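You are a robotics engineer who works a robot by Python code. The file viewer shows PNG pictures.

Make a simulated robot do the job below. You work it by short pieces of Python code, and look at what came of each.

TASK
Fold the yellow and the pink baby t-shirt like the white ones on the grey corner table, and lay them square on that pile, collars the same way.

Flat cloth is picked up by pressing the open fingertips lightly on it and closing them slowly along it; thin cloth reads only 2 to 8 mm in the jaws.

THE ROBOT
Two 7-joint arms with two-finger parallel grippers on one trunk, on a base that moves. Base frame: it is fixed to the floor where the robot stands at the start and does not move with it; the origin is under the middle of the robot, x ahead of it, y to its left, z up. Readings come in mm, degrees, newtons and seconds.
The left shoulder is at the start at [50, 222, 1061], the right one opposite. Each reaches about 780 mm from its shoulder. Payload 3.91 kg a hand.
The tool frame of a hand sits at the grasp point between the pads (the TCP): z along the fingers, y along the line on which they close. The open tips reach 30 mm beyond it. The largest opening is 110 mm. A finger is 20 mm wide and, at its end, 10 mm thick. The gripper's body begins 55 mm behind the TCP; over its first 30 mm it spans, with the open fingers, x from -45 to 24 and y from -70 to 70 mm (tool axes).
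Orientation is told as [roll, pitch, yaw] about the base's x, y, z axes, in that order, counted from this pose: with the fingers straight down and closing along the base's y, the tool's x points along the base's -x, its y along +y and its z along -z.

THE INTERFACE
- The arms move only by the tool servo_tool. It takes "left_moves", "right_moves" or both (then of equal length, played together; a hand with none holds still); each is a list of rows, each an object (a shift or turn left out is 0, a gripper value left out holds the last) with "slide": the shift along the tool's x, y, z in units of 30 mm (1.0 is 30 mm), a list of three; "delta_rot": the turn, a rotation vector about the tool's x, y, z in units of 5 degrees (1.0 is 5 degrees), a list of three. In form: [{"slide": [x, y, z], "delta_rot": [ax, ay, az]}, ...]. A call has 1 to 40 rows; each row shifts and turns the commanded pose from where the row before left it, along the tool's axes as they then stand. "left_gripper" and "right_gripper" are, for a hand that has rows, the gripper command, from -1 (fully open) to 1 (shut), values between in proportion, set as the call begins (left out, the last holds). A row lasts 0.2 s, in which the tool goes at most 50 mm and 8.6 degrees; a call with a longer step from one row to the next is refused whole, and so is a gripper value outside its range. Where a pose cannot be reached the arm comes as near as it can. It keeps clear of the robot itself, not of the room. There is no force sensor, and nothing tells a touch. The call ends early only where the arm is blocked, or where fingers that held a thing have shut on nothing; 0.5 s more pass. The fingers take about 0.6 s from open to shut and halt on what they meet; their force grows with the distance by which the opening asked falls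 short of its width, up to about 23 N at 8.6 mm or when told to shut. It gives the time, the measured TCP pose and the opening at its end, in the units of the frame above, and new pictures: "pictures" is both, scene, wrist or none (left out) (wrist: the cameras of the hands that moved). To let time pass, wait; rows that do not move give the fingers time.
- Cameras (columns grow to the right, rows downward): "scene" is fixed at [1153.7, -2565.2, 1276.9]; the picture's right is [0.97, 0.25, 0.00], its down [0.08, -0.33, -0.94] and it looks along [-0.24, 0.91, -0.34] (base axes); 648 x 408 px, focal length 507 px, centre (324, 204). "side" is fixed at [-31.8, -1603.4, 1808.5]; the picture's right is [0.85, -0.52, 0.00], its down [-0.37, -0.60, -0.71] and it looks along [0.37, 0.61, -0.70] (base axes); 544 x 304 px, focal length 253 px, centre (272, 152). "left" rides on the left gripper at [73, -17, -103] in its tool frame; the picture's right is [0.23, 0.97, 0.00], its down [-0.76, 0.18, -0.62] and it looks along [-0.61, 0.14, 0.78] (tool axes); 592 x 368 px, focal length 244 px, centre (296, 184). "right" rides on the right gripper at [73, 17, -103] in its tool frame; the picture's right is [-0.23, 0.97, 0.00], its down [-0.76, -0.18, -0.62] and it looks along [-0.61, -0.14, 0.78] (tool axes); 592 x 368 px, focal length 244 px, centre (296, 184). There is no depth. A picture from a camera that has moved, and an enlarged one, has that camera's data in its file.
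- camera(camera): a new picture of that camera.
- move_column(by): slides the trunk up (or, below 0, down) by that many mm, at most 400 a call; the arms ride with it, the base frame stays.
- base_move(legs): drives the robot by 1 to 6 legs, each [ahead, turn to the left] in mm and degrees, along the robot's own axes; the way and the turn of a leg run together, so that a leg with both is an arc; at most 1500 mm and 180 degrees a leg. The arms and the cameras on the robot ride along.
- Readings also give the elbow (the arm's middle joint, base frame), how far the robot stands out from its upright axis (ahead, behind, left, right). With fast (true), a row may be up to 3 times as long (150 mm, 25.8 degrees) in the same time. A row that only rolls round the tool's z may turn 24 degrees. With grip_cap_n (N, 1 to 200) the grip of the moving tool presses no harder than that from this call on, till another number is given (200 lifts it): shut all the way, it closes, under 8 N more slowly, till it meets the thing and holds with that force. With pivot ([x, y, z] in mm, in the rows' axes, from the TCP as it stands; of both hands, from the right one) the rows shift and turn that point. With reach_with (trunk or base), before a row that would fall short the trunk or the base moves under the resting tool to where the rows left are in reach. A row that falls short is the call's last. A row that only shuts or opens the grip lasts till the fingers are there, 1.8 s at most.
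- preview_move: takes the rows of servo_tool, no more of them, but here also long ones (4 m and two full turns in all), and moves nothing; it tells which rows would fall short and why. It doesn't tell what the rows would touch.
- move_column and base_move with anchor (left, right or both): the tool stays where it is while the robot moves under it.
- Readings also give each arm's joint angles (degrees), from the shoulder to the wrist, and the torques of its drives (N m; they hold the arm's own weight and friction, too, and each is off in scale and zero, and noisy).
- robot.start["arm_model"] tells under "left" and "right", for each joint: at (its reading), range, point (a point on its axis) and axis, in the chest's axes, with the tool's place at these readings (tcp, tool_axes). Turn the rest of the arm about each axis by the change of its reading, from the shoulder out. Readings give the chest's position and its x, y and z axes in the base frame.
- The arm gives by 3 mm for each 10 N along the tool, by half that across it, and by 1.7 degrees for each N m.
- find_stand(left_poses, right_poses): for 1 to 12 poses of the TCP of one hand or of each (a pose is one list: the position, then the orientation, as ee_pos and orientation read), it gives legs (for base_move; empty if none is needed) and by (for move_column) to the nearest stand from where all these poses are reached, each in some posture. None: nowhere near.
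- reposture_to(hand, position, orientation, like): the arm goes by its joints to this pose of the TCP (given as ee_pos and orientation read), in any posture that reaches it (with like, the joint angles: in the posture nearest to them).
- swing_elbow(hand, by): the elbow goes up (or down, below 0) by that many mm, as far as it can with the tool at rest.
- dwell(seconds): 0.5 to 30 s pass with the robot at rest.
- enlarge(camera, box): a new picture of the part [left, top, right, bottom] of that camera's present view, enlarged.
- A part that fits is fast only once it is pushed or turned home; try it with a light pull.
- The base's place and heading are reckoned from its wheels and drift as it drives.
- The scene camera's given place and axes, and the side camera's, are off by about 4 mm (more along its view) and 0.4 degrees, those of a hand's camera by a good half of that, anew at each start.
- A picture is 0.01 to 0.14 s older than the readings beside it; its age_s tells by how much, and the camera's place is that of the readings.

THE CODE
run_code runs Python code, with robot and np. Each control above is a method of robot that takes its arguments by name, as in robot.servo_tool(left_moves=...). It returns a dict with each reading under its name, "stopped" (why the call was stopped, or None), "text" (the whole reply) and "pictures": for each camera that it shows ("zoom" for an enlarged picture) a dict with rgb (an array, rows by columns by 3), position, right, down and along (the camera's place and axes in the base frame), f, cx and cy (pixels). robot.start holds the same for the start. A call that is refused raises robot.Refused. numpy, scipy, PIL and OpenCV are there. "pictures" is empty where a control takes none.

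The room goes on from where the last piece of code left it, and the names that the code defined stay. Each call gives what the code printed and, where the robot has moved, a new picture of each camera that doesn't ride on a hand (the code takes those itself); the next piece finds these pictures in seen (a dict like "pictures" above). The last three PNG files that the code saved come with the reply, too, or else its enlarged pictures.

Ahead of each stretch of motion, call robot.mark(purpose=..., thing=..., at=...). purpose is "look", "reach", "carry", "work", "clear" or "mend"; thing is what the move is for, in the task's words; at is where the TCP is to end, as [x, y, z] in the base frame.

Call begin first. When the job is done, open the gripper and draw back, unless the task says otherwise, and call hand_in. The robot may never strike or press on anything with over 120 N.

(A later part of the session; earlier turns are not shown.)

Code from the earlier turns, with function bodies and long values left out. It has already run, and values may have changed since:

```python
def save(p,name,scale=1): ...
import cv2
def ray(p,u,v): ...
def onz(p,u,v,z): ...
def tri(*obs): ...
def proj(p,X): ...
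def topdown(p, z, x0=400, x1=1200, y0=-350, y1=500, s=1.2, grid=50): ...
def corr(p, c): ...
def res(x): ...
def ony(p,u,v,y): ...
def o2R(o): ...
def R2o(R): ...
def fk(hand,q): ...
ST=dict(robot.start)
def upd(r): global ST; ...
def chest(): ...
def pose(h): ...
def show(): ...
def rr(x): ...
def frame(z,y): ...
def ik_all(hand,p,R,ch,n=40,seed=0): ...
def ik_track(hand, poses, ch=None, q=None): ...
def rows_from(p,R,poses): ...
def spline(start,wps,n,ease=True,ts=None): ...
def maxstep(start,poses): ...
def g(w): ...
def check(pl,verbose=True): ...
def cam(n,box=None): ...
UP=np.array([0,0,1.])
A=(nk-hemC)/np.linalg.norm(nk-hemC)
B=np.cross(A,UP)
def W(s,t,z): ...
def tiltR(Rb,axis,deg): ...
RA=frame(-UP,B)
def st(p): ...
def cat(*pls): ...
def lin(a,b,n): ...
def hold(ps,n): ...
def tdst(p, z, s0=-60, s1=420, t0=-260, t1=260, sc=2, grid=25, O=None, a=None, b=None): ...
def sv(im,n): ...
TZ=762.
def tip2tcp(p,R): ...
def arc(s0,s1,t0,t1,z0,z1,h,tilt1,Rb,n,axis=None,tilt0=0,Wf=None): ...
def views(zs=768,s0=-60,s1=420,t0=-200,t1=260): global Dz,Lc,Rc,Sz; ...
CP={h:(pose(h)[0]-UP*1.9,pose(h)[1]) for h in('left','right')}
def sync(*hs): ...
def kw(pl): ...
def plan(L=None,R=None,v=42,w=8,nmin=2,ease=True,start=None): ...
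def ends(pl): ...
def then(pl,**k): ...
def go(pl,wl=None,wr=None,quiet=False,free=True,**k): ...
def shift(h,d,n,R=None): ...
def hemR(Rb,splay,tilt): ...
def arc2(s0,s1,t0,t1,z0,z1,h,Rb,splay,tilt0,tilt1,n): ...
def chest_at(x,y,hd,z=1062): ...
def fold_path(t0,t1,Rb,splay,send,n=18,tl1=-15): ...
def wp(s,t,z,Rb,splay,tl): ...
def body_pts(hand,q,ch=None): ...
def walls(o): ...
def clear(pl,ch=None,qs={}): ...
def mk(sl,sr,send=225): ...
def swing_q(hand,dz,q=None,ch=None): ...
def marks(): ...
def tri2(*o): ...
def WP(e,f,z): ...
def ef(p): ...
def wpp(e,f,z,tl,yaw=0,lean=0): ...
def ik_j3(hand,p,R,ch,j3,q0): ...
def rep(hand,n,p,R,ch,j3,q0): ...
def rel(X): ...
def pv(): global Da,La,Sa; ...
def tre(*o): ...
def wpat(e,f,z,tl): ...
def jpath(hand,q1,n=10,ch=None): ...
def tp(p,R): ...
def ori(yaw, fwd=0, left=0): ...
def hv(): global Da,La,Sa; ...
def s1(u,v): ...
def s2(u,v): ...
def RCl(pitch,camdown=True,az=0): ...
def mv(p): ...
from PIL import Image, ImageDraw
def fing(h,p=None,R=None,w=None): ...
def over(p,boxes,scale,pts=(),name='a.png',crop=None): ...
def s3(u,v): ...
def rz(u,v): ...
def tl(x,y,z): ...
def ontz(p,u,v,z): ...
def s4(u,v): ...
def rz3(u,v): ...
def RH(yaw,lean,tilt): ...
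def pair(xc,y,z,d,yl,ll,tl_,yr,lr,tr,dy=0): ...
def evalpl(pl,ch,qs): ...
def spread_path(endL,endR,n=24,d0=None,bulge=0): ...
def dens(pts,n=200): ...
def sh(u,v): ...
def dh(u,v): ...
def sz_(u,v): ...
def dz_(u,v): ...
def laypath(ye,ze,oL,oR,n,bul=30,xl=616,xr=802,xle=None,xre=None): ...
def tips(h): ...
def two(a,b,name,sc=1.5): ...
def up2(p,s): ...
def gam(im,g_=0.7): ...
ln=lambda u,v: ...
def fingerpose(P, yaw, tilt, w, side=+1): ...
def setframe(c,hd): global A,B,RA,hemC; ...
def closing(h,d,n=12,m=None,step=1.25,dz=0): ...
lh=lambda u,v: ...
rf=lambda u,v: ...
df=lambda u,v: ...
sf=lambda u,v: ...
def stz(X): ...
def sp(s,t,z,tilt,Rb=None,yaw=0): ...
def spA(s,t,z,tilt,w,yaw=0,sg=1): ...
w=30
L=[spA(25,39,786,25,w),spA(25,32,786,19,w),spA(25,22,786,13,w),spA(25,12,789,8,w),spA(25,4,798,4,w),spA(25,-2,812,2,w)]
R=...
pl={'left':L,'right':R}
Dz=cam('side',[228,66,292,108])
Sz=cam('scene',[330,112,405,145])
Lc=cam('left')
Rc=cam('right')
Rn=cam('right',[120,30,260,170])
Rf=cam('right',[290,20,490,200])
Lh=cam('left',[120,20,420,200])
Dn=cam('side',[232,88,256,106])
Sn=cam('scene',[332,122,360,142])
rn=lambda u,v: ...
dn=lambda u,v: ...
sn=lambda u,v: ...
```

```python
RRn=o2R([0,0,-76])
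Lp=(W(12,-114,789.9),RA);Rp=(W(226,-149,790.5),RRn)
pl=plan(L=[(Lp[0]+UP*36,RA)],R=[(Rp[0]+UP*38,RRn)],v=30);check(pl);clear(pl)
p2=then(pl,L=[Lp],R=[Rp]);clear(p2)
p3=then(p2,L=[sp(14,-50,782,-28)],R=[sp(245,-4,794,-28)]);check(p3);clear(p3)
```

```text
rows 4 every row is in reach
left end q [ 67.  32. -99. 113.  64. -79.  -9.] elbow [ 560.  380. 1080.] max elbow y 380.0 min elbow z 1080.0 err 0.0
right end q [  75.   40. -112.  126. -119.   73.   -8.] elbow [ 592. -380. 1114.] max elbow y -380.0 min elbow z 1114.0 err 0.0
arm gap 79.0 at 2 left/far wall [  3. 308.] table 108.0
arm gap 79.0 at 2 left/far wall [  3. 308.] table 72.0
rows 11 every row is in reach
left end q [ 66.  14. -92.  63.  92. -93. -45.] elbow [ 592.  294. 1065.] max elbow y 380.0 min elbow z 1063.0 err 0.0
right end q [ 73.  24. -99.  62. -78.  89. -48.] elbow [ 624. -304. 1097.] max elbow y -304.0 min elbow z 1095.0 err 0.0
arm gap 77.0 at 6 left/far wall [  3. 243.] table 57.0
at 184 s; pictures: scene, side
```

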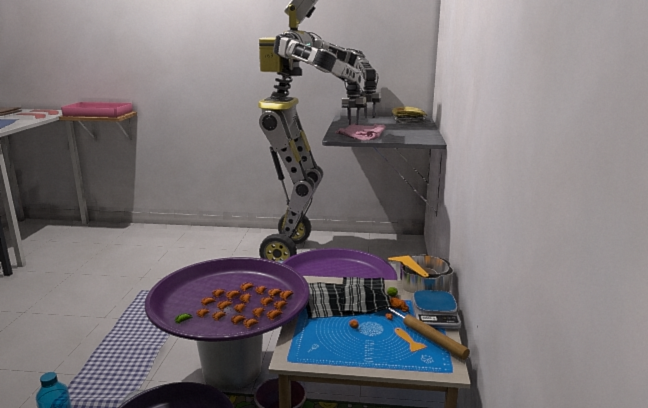

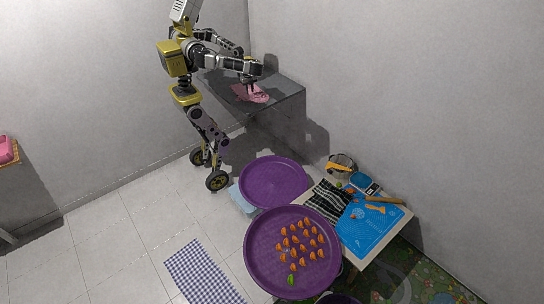

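```python
for sw in(60,90,120):
    q=swing_q('left',sw);print(sw,q.round())
    clear(p3,None,{'left':q});o=ik_track('left',p3['left'],None,q);print('  ',o[7][0].round(),o[-1][0].round())
```

```text
60 [  85.   21. -113.   93.   82.  -65.  -19.]
arm gap 77.0 at 6 left/far wall [ 26. 243.] table 57.0
   [  79.   23. -114.   95.   87.  -66.  -22.] [  75.   13. -107.   63.  106.  -84.  -46.]
90 [  92.   18. -122.   93.   88.  -57.  -19.]
arm gap 77.0 at 6 left/far wall [ 48. 243.] table 57.0
   [  85.   20. -123.   95.   93.  -59.  -22.] [  78.   11. -115.   63.  113.  -81.  -47.]
120 [  98.   13. -132.   93.   96.  -49.  -19.]
arm gap 77.0 at 6 left/far wall [ 80. 243.] table 57.0
   [  90.   16. -131.   95.   99.  -53.  -23.] [  82.   10. -121.   63.  119.  -77.  -49.]
at 184 s; pictures: none, as the robot has not moved
```

```python
robot.mark(purpose='reach',thing='near hem corner and near sleeve of the pink t-shirt',at=Rp[0].round().tolist())
upd(robot.swing_elbow(hand='left',by=100));sync();print(ST['left_elbow'],ST['left_joint angles'],ST['left_ee_pos'])
pl=plan(L=[(Lp[0]+UP*36,RA)],R=[(Rp[0]+UP*38,RRn)],v=28);check(pl);g_=clear(pl)
go(pl,wl=37)
print(walls(body_pts('left',ST['left_joint angles'])))
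Lh=cam('left',[200,60,420,230]);Rn=cam('right',[220,70,380,190])
over(Lh,[(b,'lime') for b in fing('left',*Lp)],2,name='a.png');over(Rn,[(b,'lime') for b in fing('right',*Rp)],2,name='b.png')
sv(gam(np.array(Image.open('b.png'))),'b.png')
```

```text
[613.0, 310.0, 1195.0] [93.0, 16.3, -125.6, 92.2, 90.0, -54.4, -18.7] [714.7, 90.8, 841.1]
rows 5 every row is in reach
left end q [  93.   20. -131.  112.   76.  -52.    1.] elbow [ 606.  331. 1195.] max elbow y 331.0 min elbow z 1195.0 err 0.0
right end q [  74.   39. -112.  125. -120.   72.   -8.] elbow [ 592. -379. 1118.] max elbow y -379.0 min elbow z 1118.0 err 0.0
arm gap 79.0 at 2 left/far wall [ 59. 303.] table 108.0
left [617.9 105.3 826.1] [0.1, 0.1, -91.1] w 37.0 off [-0.9  0.3  0.2] [ 0.1 -0.1 -0.1] elbow [602.0, 341.0, 1181.0] q [91.7, 22.7, -127.2, 112.9, 75.4, -56.2, -0.1]
right [ 580.1 -108.2  828.5] [-0.2, -0.1, -76.0] w 29.9 off [0.  0.2 0. ] [-0.1  0.2 -0. ] elbow [592.0, -380.0, 1113.0] q [74.3, 39.6, -111.4, 125.5, -119.1, 73.0, -8.0]
t 186.4 chest [289.5, 0.8, 1185.2]
(np.float64(47.67660769332821), np.float64(380.4926374328548))
at 186 s; pictures: scene, side, a.png, b.png
```

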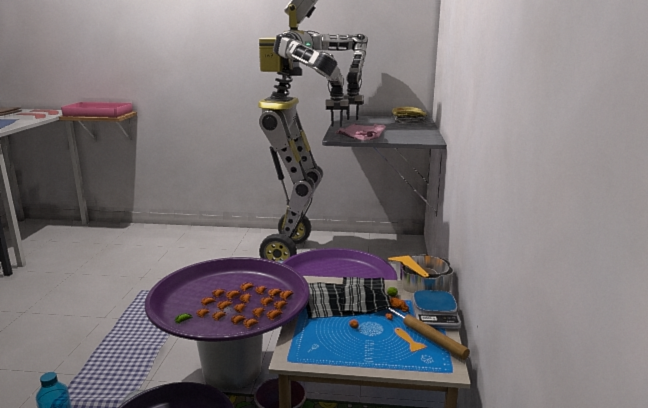

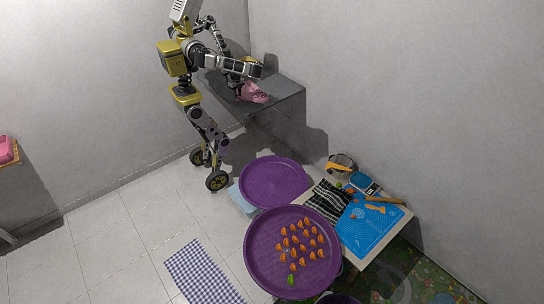

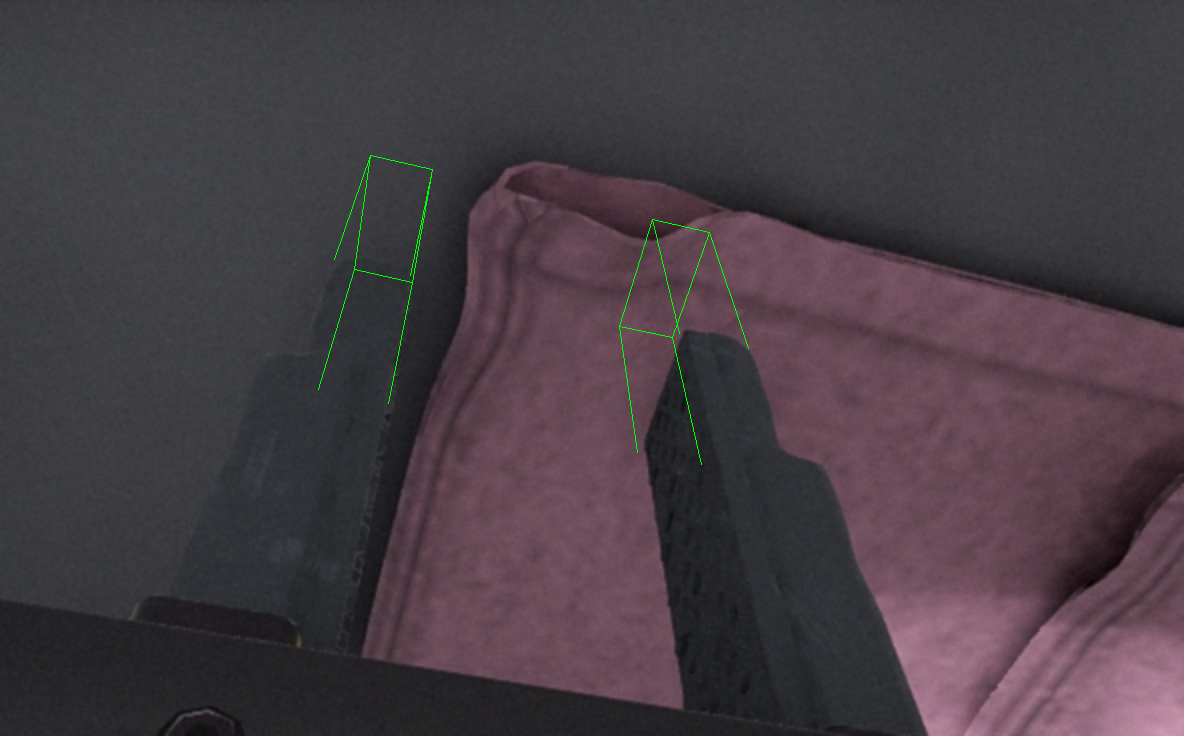

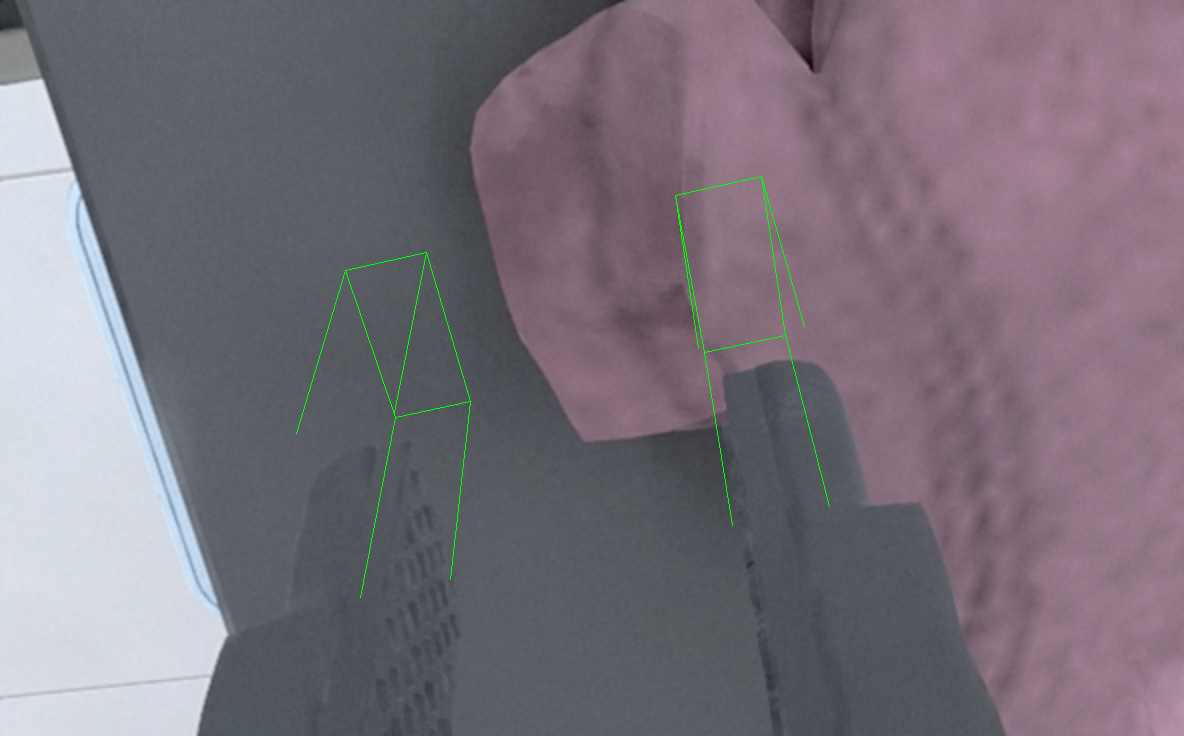

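```python
Lp=(W(12.5,-113.5,789.9),RA);RRn=o2R([0,0,-74]);Rp=(W(229,-150.5,790.6),RRn)
go({'left':spline(CP['left'],[Lp],3),'right':spline(CP['right'],[Rp],3)},free=False)
Rn=cam('right',[220,70,380,190]);sv(gam(up2(Rn,2)),'a.png')
Dn=cam('side',[232,88,256,106]);Sn=cam('scene',[332,122,360,142])
sv(gam(np.hstack([up2(Dn,1.5),cv2.resize(up2(Sn,1.25),(724,456))])),'b.png')
```

```text
left [620.2 104.3 792.3] [0.4, 0.2, -91.1] w 37.0 off [ 0.9 -0.2  2.4] [ 0.2 -0.4 -0.1] elbow [600.0, 339.0, 1148.0] q [84.6, 22.4, -125.9, 107.9, 70.5, -56.4, -1.1]
right [ 578.8 -110.9  794.1] [0.5, 0.4, -74.0] w 29.7 off [0.3 0.4 3.5] [ 0.5 -0.4 -0. ] elbow [587.0, -378.0, 1096.0] q [70.3, 39.0, -113.9, 121.4, -124.4, 68.8, -10.5]
t 187.4 chest [288.4, 0.8, 1185.8]
at 187 s; pictures: scene, side, a.png, b.png
```

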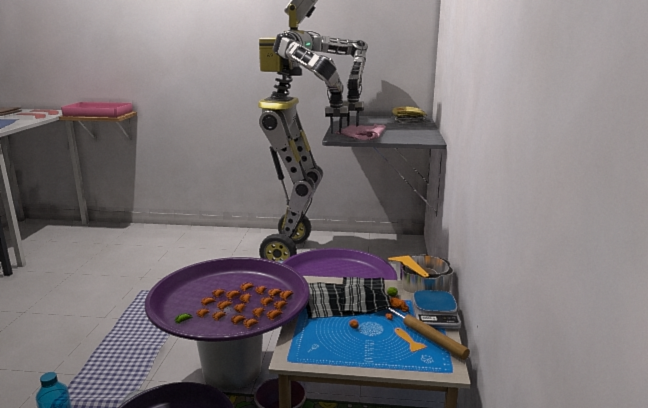

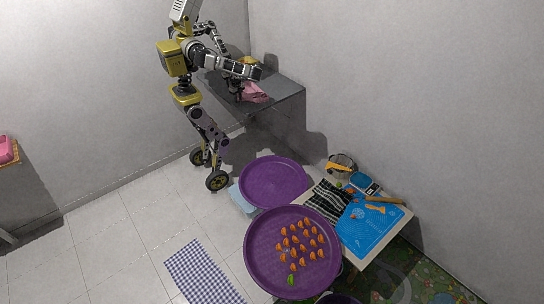

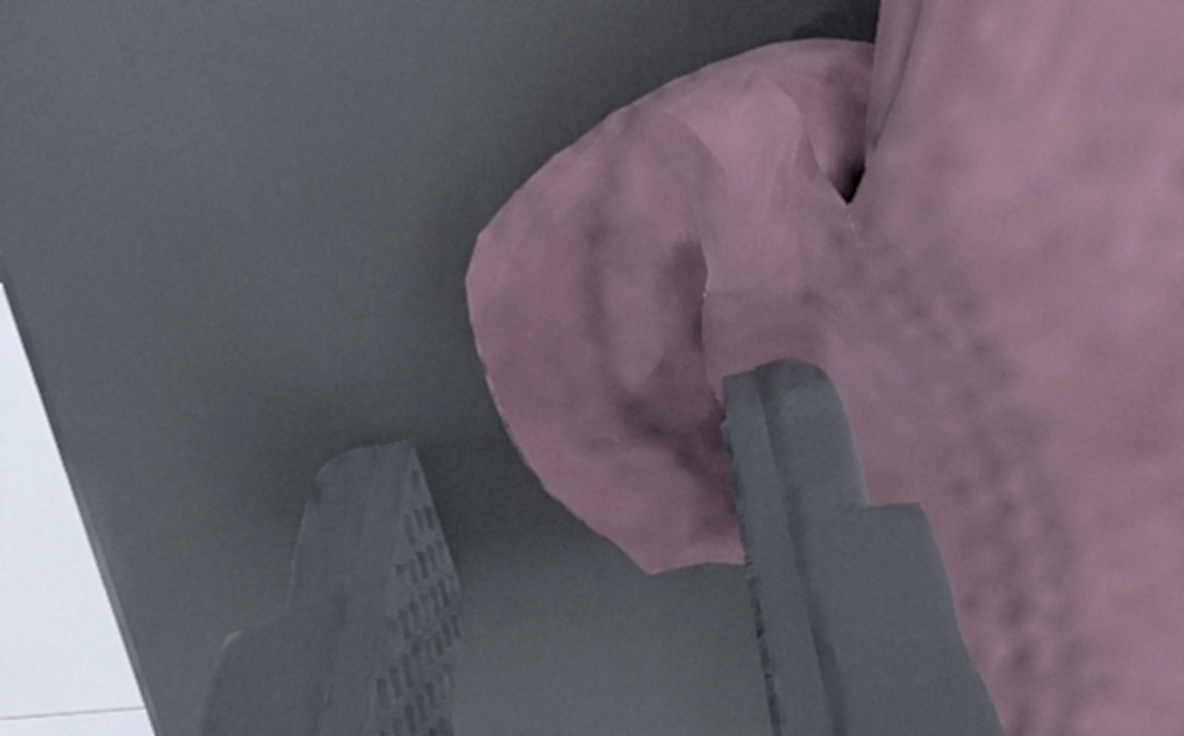

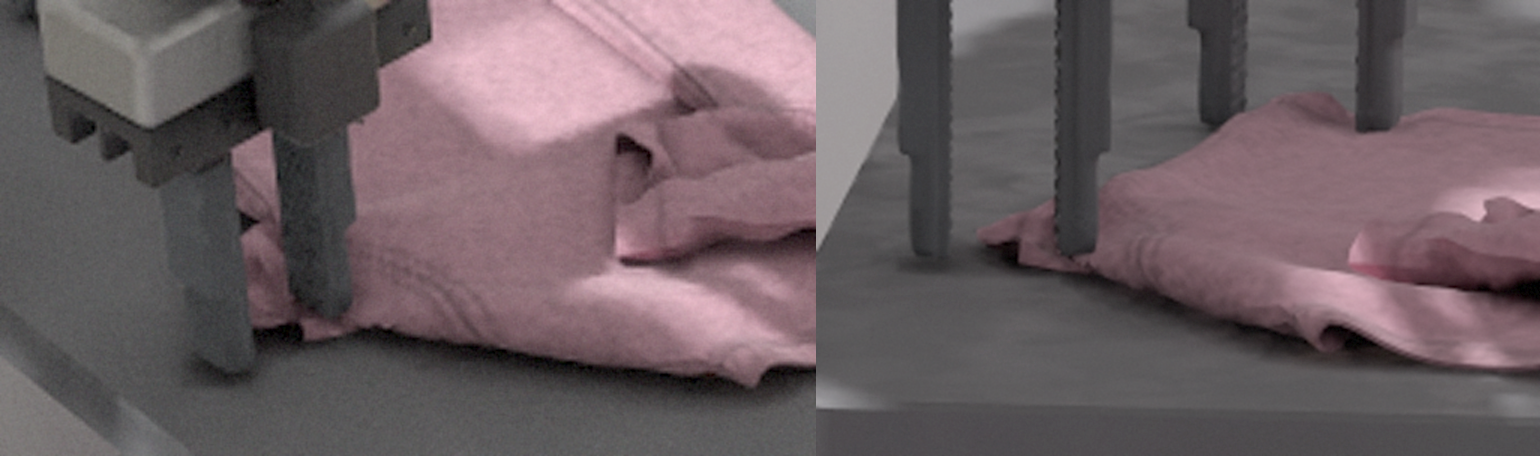

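```python
pl={'left':closing('left',B,12,11),'right':closing('right',RRn[:,1],12,9,1.1)}
go(pl,wl=0,wr=0,grip_cap_n=7,free=False)
Lh=cam('left',[220,70,380,190]);Rn=cam('right',[220,70,380,190]);sv(gam(np.hstack([up2(Lh,1.4),up2(Rn,1.4)])),'a.png')
Dn=cam('side',[232,88,256,106]);Sn=cam('scene',[332,122,360,142])
sv(gam(np.hstack([up2(Dn,1.5),cv2.resize(up2(Sn,1.25),(724,456))])),'b.png')
```

```text
left [633.6 103.9 792.5] [0.0, -0.2, -91.1] w 3.5 off [ 0.6 -0.3  2.6] [-0.2  0.  -0.1] elbow [600.0, 339.0, 1147.0] q [84.6, 22.3, -125.0, 105.2, 73.1, -56.0, -4.7]
right [ 587.9 -108.5  794.1] [0.7, 0.5, -73.9] w 3.0 off [-0.1  0.1  3.5] [ 0.7 -0.5  0.1] elbow [589.0, -376.0, 1097.0] q [70.6, 38.5, -113.3, 119.9, -123.3, 68.4, -11.9]
t 190.3 chest [288.7, 0.7, 1185.4]
at 190 s; pictures: scene, side, a.png, b.png
```

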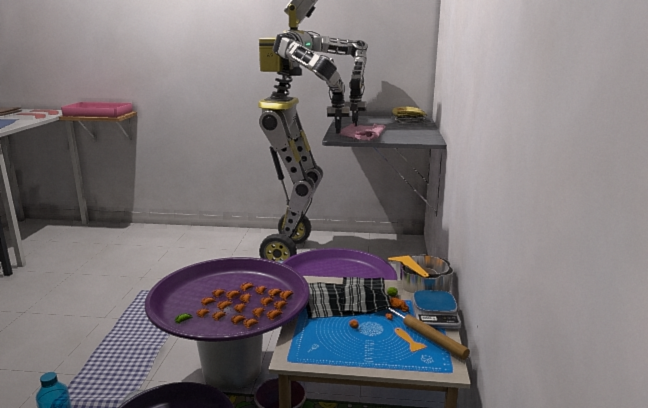

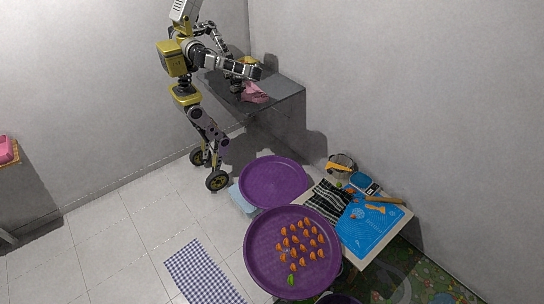

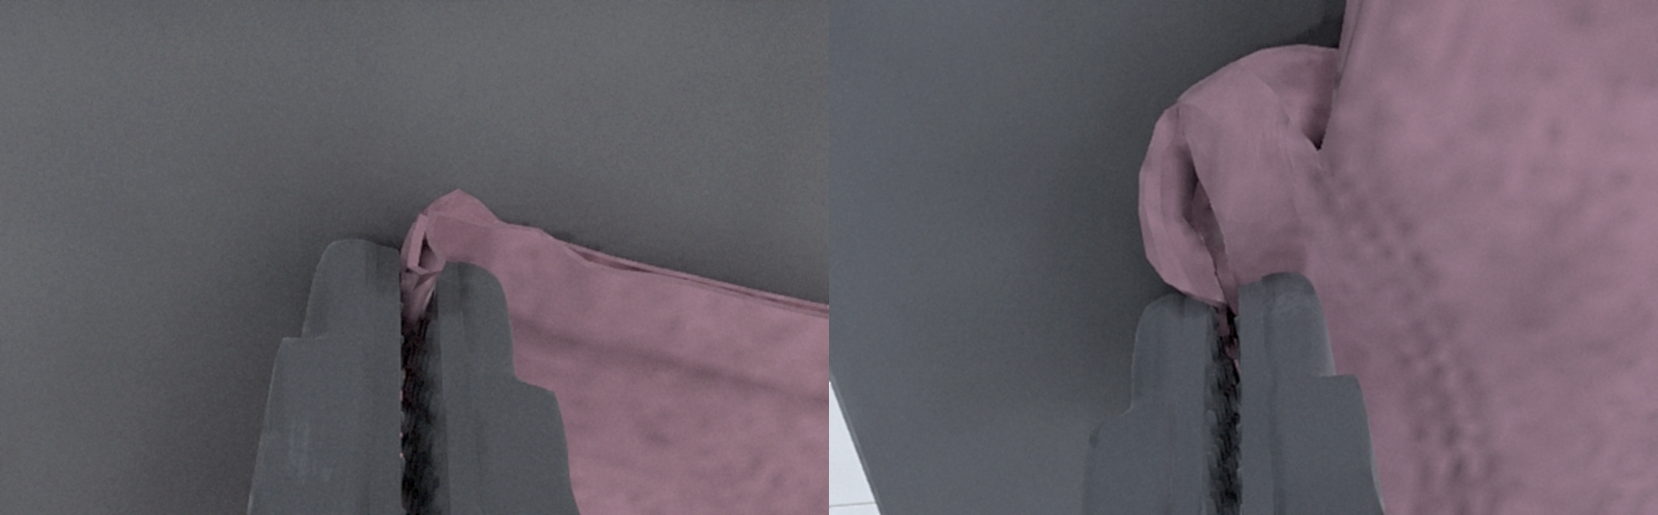

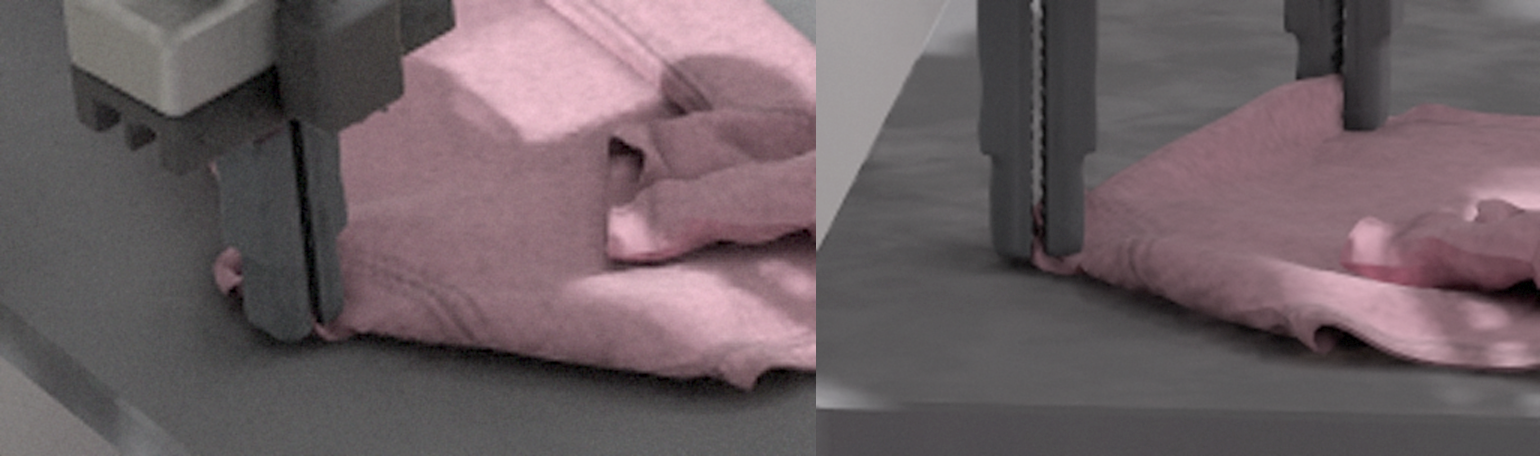

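```python
robot.mark(purpose='work',thing='pink t-shirt: fold the near side in',at=W(250,-4,822).round().tolist())
print(st(tips('left')),st(tips('right')))
pl=plan(L=[(CP['left'][0]+UP*12-B*1,RA)],R=[tp(W(231,-146,776),o2R([0,0,-78])),tp(W(252,-168,786),o2R([0,0,-98]))],v=10,w=6);check(pl);clear(pl)
go(pl,grip_cap_n=16)
Rn=cam('right',[200,50,440,230]);sv(gam(up2(Rn,2)),'a.png')
Dz=cam('side',[228,76,282,112]);Sz=cam('scene',[326,116,392,145]);sv(gam(up2(Dz,2)),'b.png');sv(gam(up2(Sz,2)),'c.png')
```

```text
[ 12.5 -99.8] [ 226.1 -141. ]
rows 7 every row is in reach
left end q [  86.   23. -125.  107.   74.  -57.   -4.] elbow [ 599.  341. 1154.] max elbow y 341.0 min elbow z 1147.0 err 0.0
right end q [  69.   46. -110.  129. -125.   74.   12.] elbow [ 565. -407. 1099.] max elbow y -377.0 min elbow z 1098.0 err 0.0
arm gap 84.0 at 0 left/far wall [ 47. 366.] table 73.0
left [632.8 103.8 801.9] [0.0, -0.2, -91.1] w 3.2 off [ 0.8 -0.5  0. ] [-0.2  0.  -0.1] elbow [600.0, 342.0, 1153.0] q [85.9, 23.0, -124.4, 107.0, 73.8, -57.0, -4.4]
right [ 561.  -134.4  816.6] [0.0, 0.2, -97.9] w 2.5 off [ 0.4 -0.4  0.6] [ 0.2 -0.   0.1] elbow [566.0, -408.0, 1100.0] q [69.5, 46.1, -111.0, 129.5, -125.1, 73.1, 12.5]
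t 192.1 chest [289.5, 0.8, 1183.8]
at 192 s; pictures: scene, side, a.png, b.png, c.png
```

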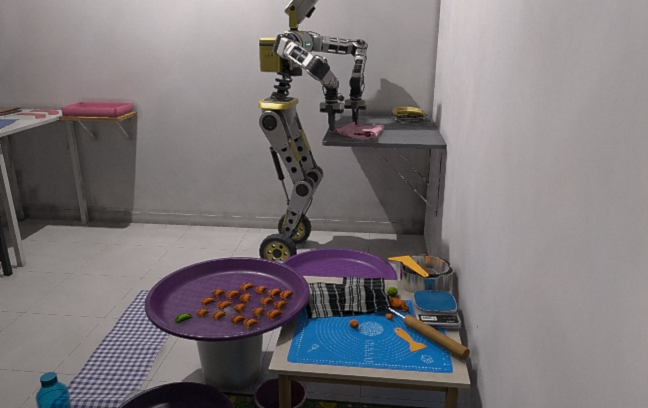

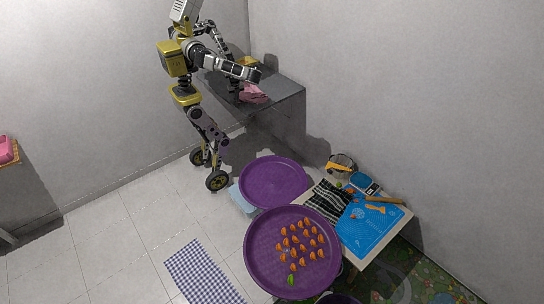

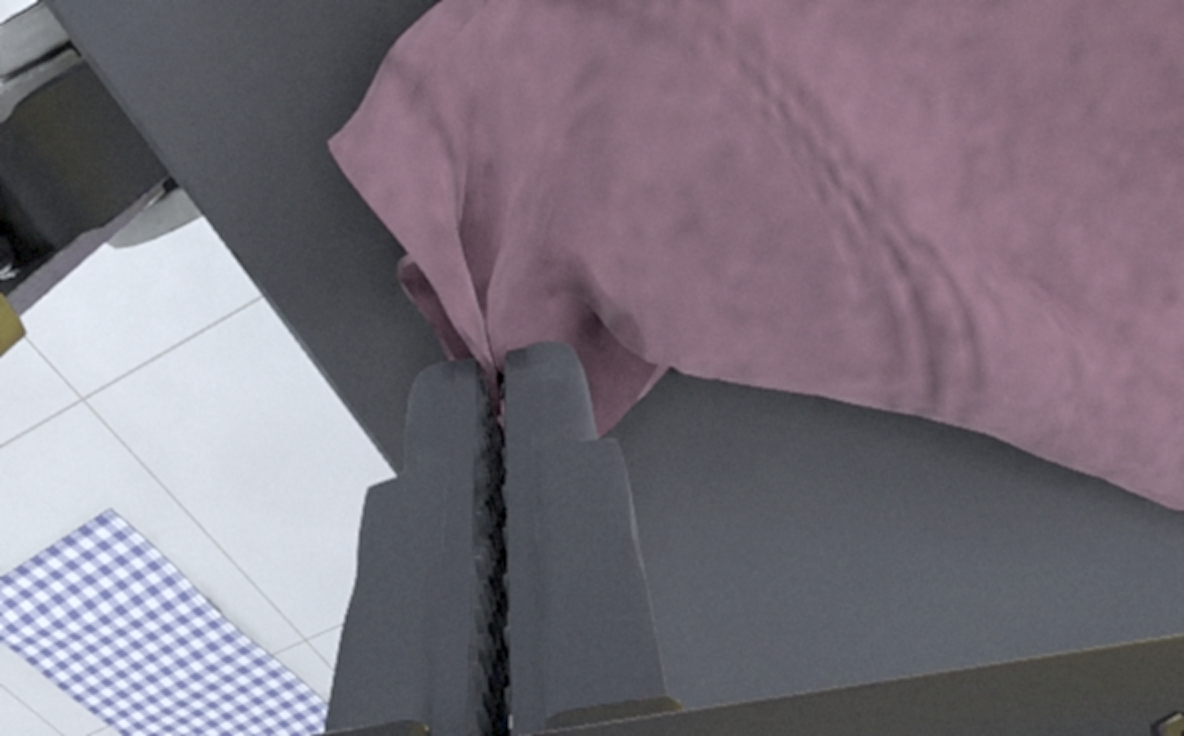

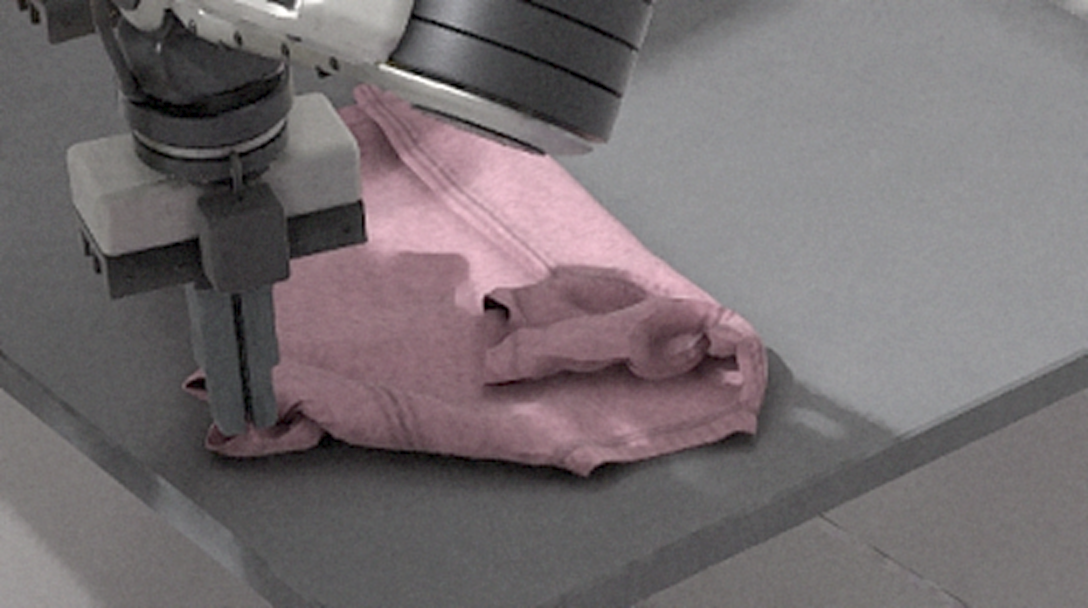

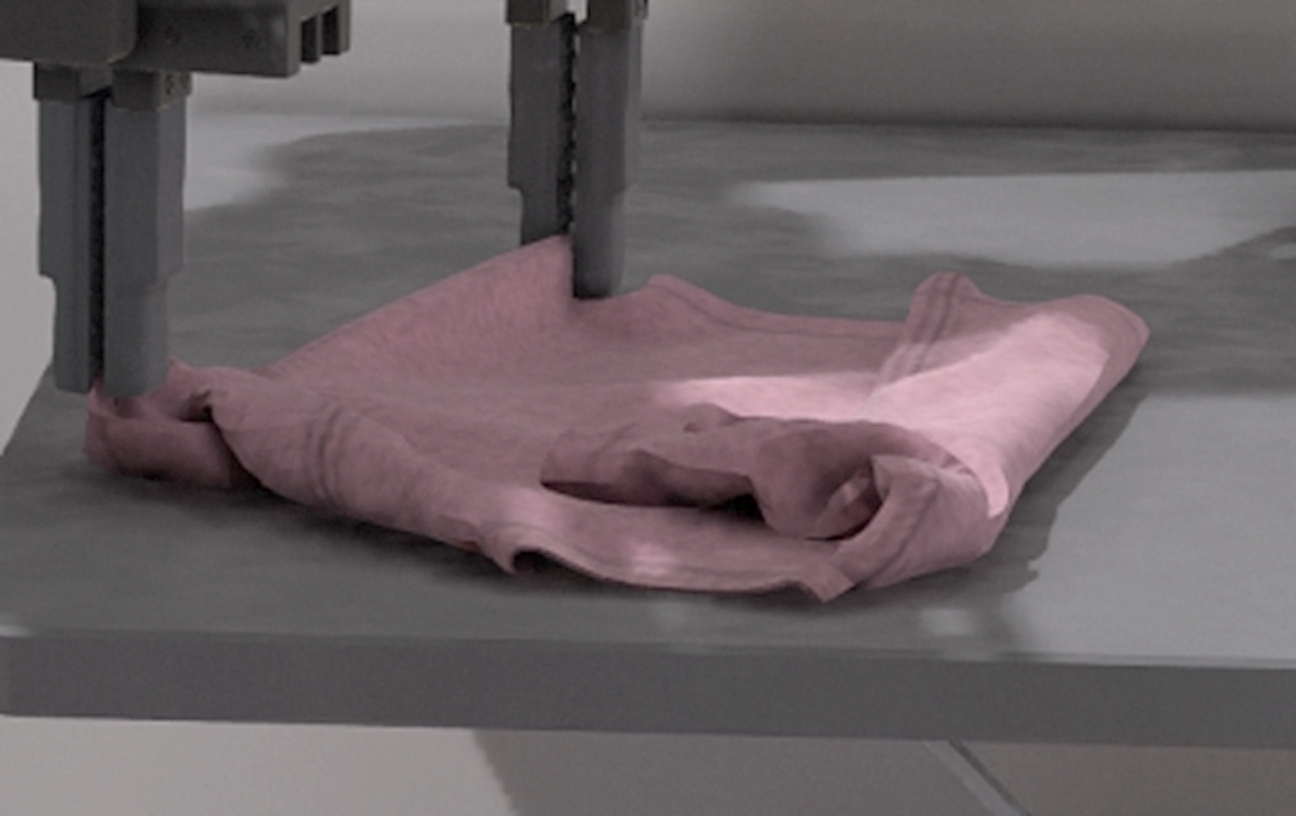

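```python
dz2=lambda u,v:(Dz,u/2,v/2);sz2=lambda u,v:(Sz,u/2,v/2)
for k,o in[('colF',(dz2(754,433),sz2(826,601))),('colN',(dz2(586,476),sz2(514,573))),('far c2',(dz2(486,381),sz2(541,481)))]:
    X,e=tri(*o);print(k,stz(X),e)
Lc=cam('left');Rc=cam('right')
sv(gam(np.hstack([tdst(Rc,772,100,350,-200,110,2.6,20),tdst(Lc,770,-30,130,-200,110,2.6,20)])),'a.png')
```

```text
colF [340.2  34.5 762.5] [0.3, 0.3]
colN [332.6 -44.2 762.8] [0.0, 0.0]
far c2 [257.  -53.6 770.7] [0.9, 0.9]
at 192 s; pictures: a.png
```

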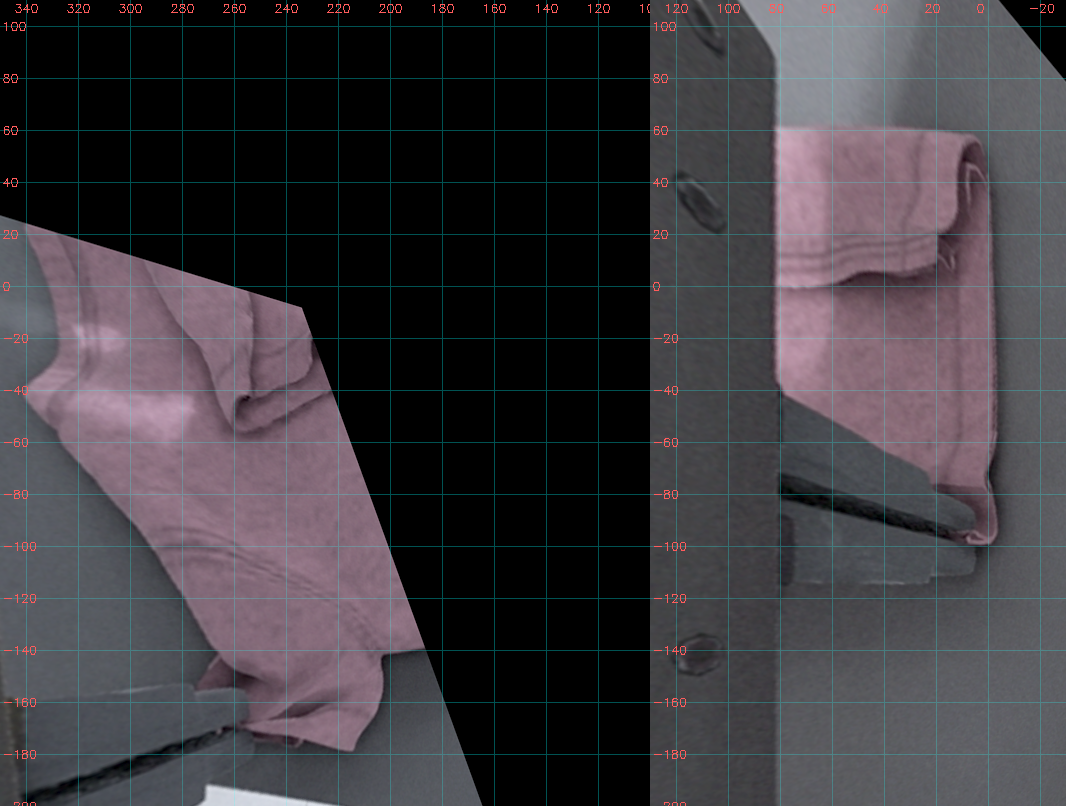

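```python
sL,tL_=st(tips('left'));sR,tR_=st(tips('right'));print(sL,tL_,sR,tR_)
Ls=arc(sL,sL+1,tL_,-54,tips('left')[2],TZ+19,22,-30,CP['left'][1],15)
Rs0=arc(sR,sR+1,tR_,2,tips('right')[2],TZ+35,56,-30,CP['right'][1],15)
Rs=[]
for i,(p,R) in enumerate(Rs0):
    u=(i+1)/15;R2=tiltR(tiltR(CP['right'][1],UP,14*u),A,-30*(.6*u+.4*(3*u*u-2*u**3)));Rs.append(tp(p+30*R[:,2],R2))
pl={'left':Ls,'right':Rs};check(pl);clear(pl)
go(pl)
Dz=cam('side',[228,66,292,108]);Sz=cam('scene',[330,112,405,145]);sv(gam(up2(Sz,2)),'b.png');sv(gam(up2(Dz,2)),'a.png')
Lc=cam('left');Rc=cam('right');two(Lc,Rc,'c.png')
```

```text
13.1 -100.0 252.3 -167.6
rows 15 every row is in reach
left end q [  77.   11. -113.   62.  113.  -83.  -48.] elbow [ 610.  281. 1109.] max elbow y 342.0 min elbow z 1109.0 err 0.0
right end q [ 72.  23. -98.  58. -77.  92. -59.] elbow [ 625. -300. 1095.] max elbow y -300.0 min elbow z 1095.0 err 0.0
arm gap 108.0 at 7 left/far wall [ 46. 232.] table 52.0
left [693.5 101.8 807.3] [-29.8, 0.1, -90.8] w 3.2 off [-0.3  0.1  0.3] [ 0.3 -0.2  0.2] elbow [610.0, 281.0, 1111.0] q [76.9, 11.1, -113.5, 61.7, 112.7, -82.4, -48.0]
right [ 745.5 -138.6  823.8] [-29.6, 3.9, -85.0] w 2.5 off [-0.1  0.1  0.8] [ 0.2 -0.2 -0.1] elbow [625.0, -300.0, 1098.0] q [72.5, 22.8, -99.1, 57.9, -76.2, 91.0, -58.9]
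t 195.5 chest [289.5, 0.8, 1185.6]
at 196 s; pictures: scene, side, b.png, a.png, c.png
```

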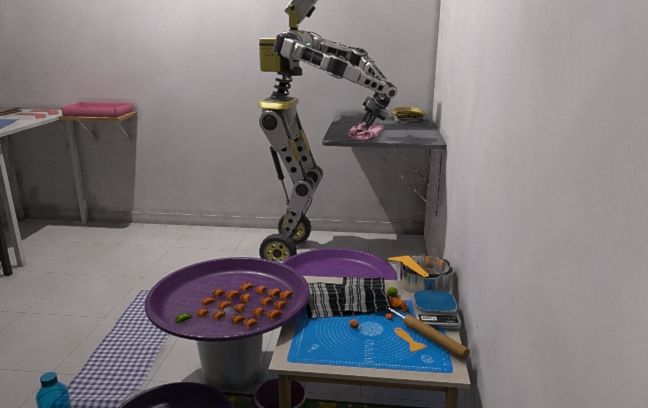

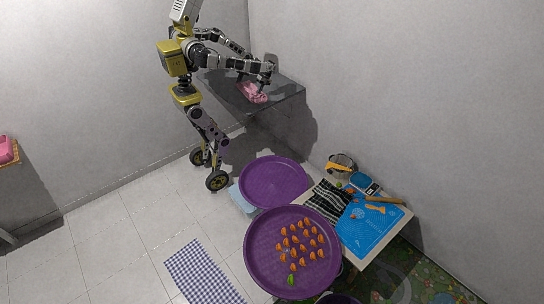

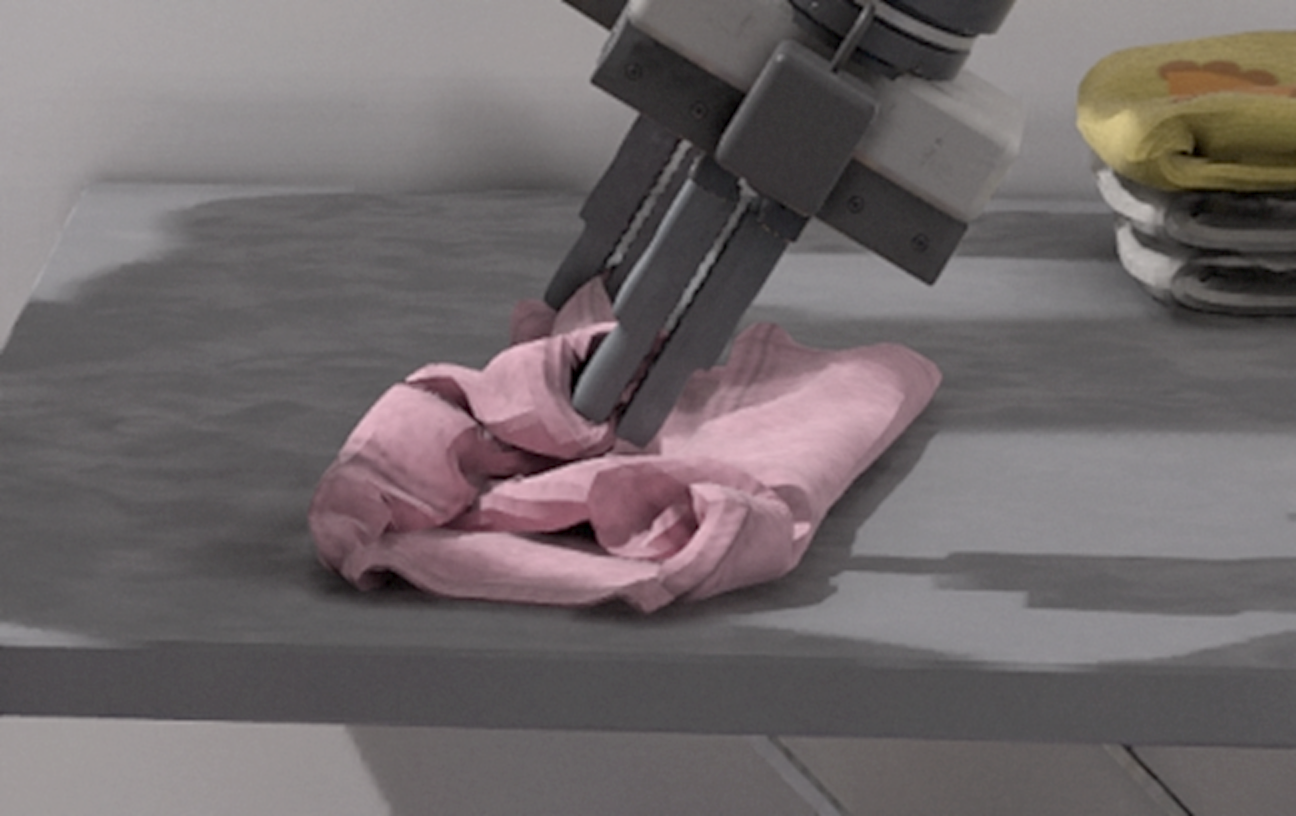

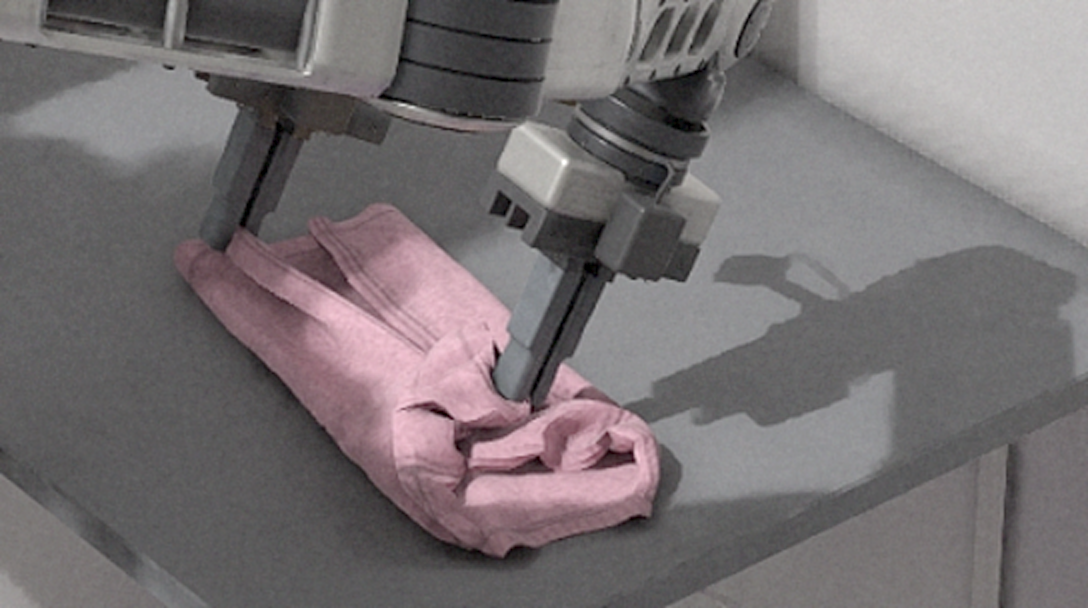

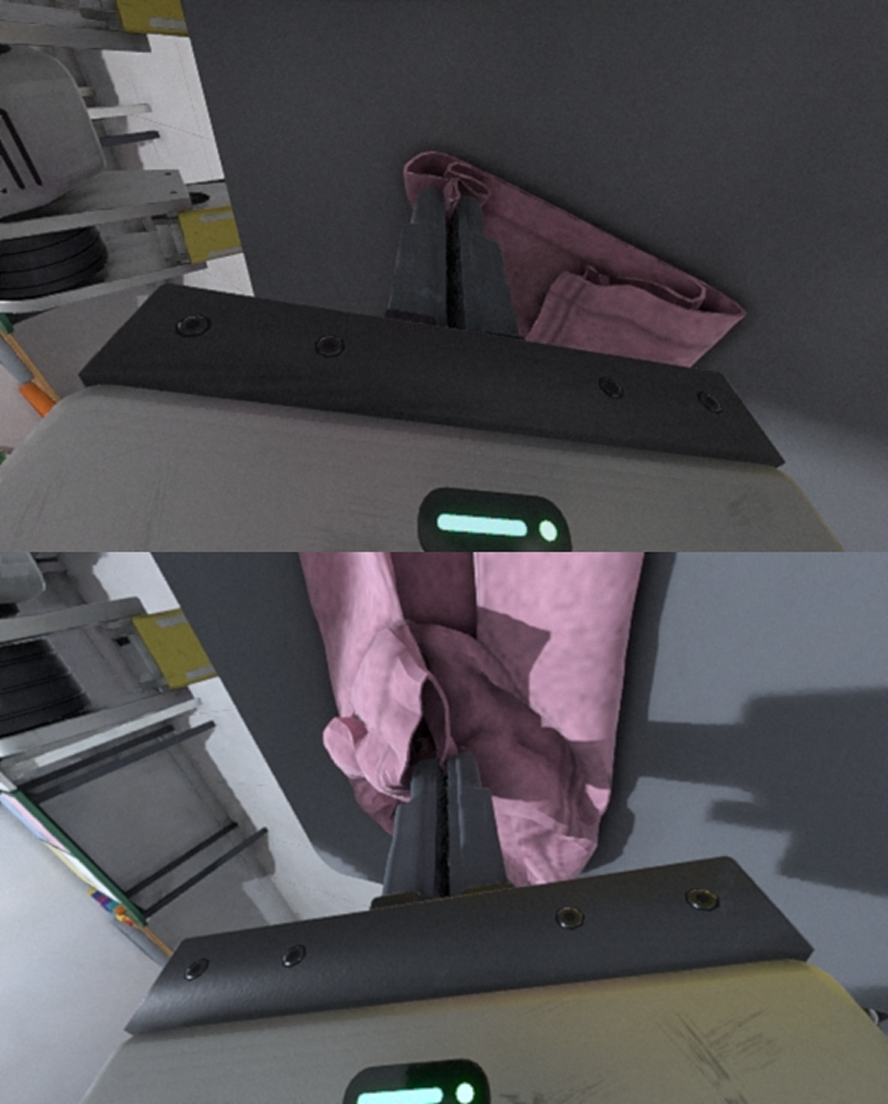

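```python
dz2=lambda u,v:(Dz,u/2,v/2);sz2=lambda u,v:(Sz,u/2,v/2);lc=lambda u,v:(Lc,u/1.5,v/1.5);rc=lambda u,v:(Rc,u/1.5,(v-552)/1.5)
for k,o in[('colF',(dz2(651,517),sz2(647,613))),('colN',(dz2(502,557),sz2(360,588))),('sh out',(dz2(408,478),sz2(312,505))),('sh top',(dz2(402,409),sz2(405,383),rc(335,718))),('hem near',(dz2(175,257),lc(404,170))),('hem far',(lc(745,314),sz2(940,373)))]:
    X,e=tri(*o);print(k,stz(X),e)
for z in(768,775,782):print(z,'near edge',[stz(onz(*dz2(*uv),z))[:2] for uv in[(200,300),(280,380),(360,468),(430,528)]],[stz(onz(*rc(*uv),z))[:2] for uv in[(300,556),(335,700)]],'far',[stz(onz(*rc(*uv),z))[:2] for uv in[(642,556),(612,780)]])
Df=cam('side',[244,90,270,108]);Sf=cam('scene',[345,122,381,142]);sv(gam(up2(Sf,2)),'b.png');sv(gam(up2(Df,2)),'a.png')
```

```text
colF [342.9  32.5 763.3] [1.0, 1.0]
colN [336.4 -49.5 763.7] [0.6, 0.6]
sh out [277.3 -73.4 778.4] [6.2, 6.2]
sh top [238.7 -55.9 799.4] [2.1, 4.3, 3.1]
hem near [  6.3 -77.4 778.1] [0.1, 0.1]
hem far [  4.6  58.3 768.2] [0.1, 0.1]
768 near edge [array([ 38.5, -78.3]), array([135.1, -75.9]), array([232.9, -77. ]), array([300.2, -71. ])] [array([178. , -79.4]), array([241.7, -83.3])] far [array([188.8,  58.8]), array([262.6,  63.1])]
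775 near edge [array([ 49.9, -82.7]), array([145.8, -80.4]), array([243. , -81.5]), array([309.8, -75.5])] [array([178.1, -71.8]), array([238.6, -75.5])] far [array([188.3,  59.6]), array([258.5,  63.7])]
782 near edge [array([ 61.3, -87.2]), array([156.6, -84.8]), array([253.1, -85.9]), array([319.4, -80. ])] [array([178.2, -64.1]), array([235.6, -67.7])] far [array([187.9,  60.5]), array([254.4,  64.3])]
at 196 s; pictures: b.png, a.png
```

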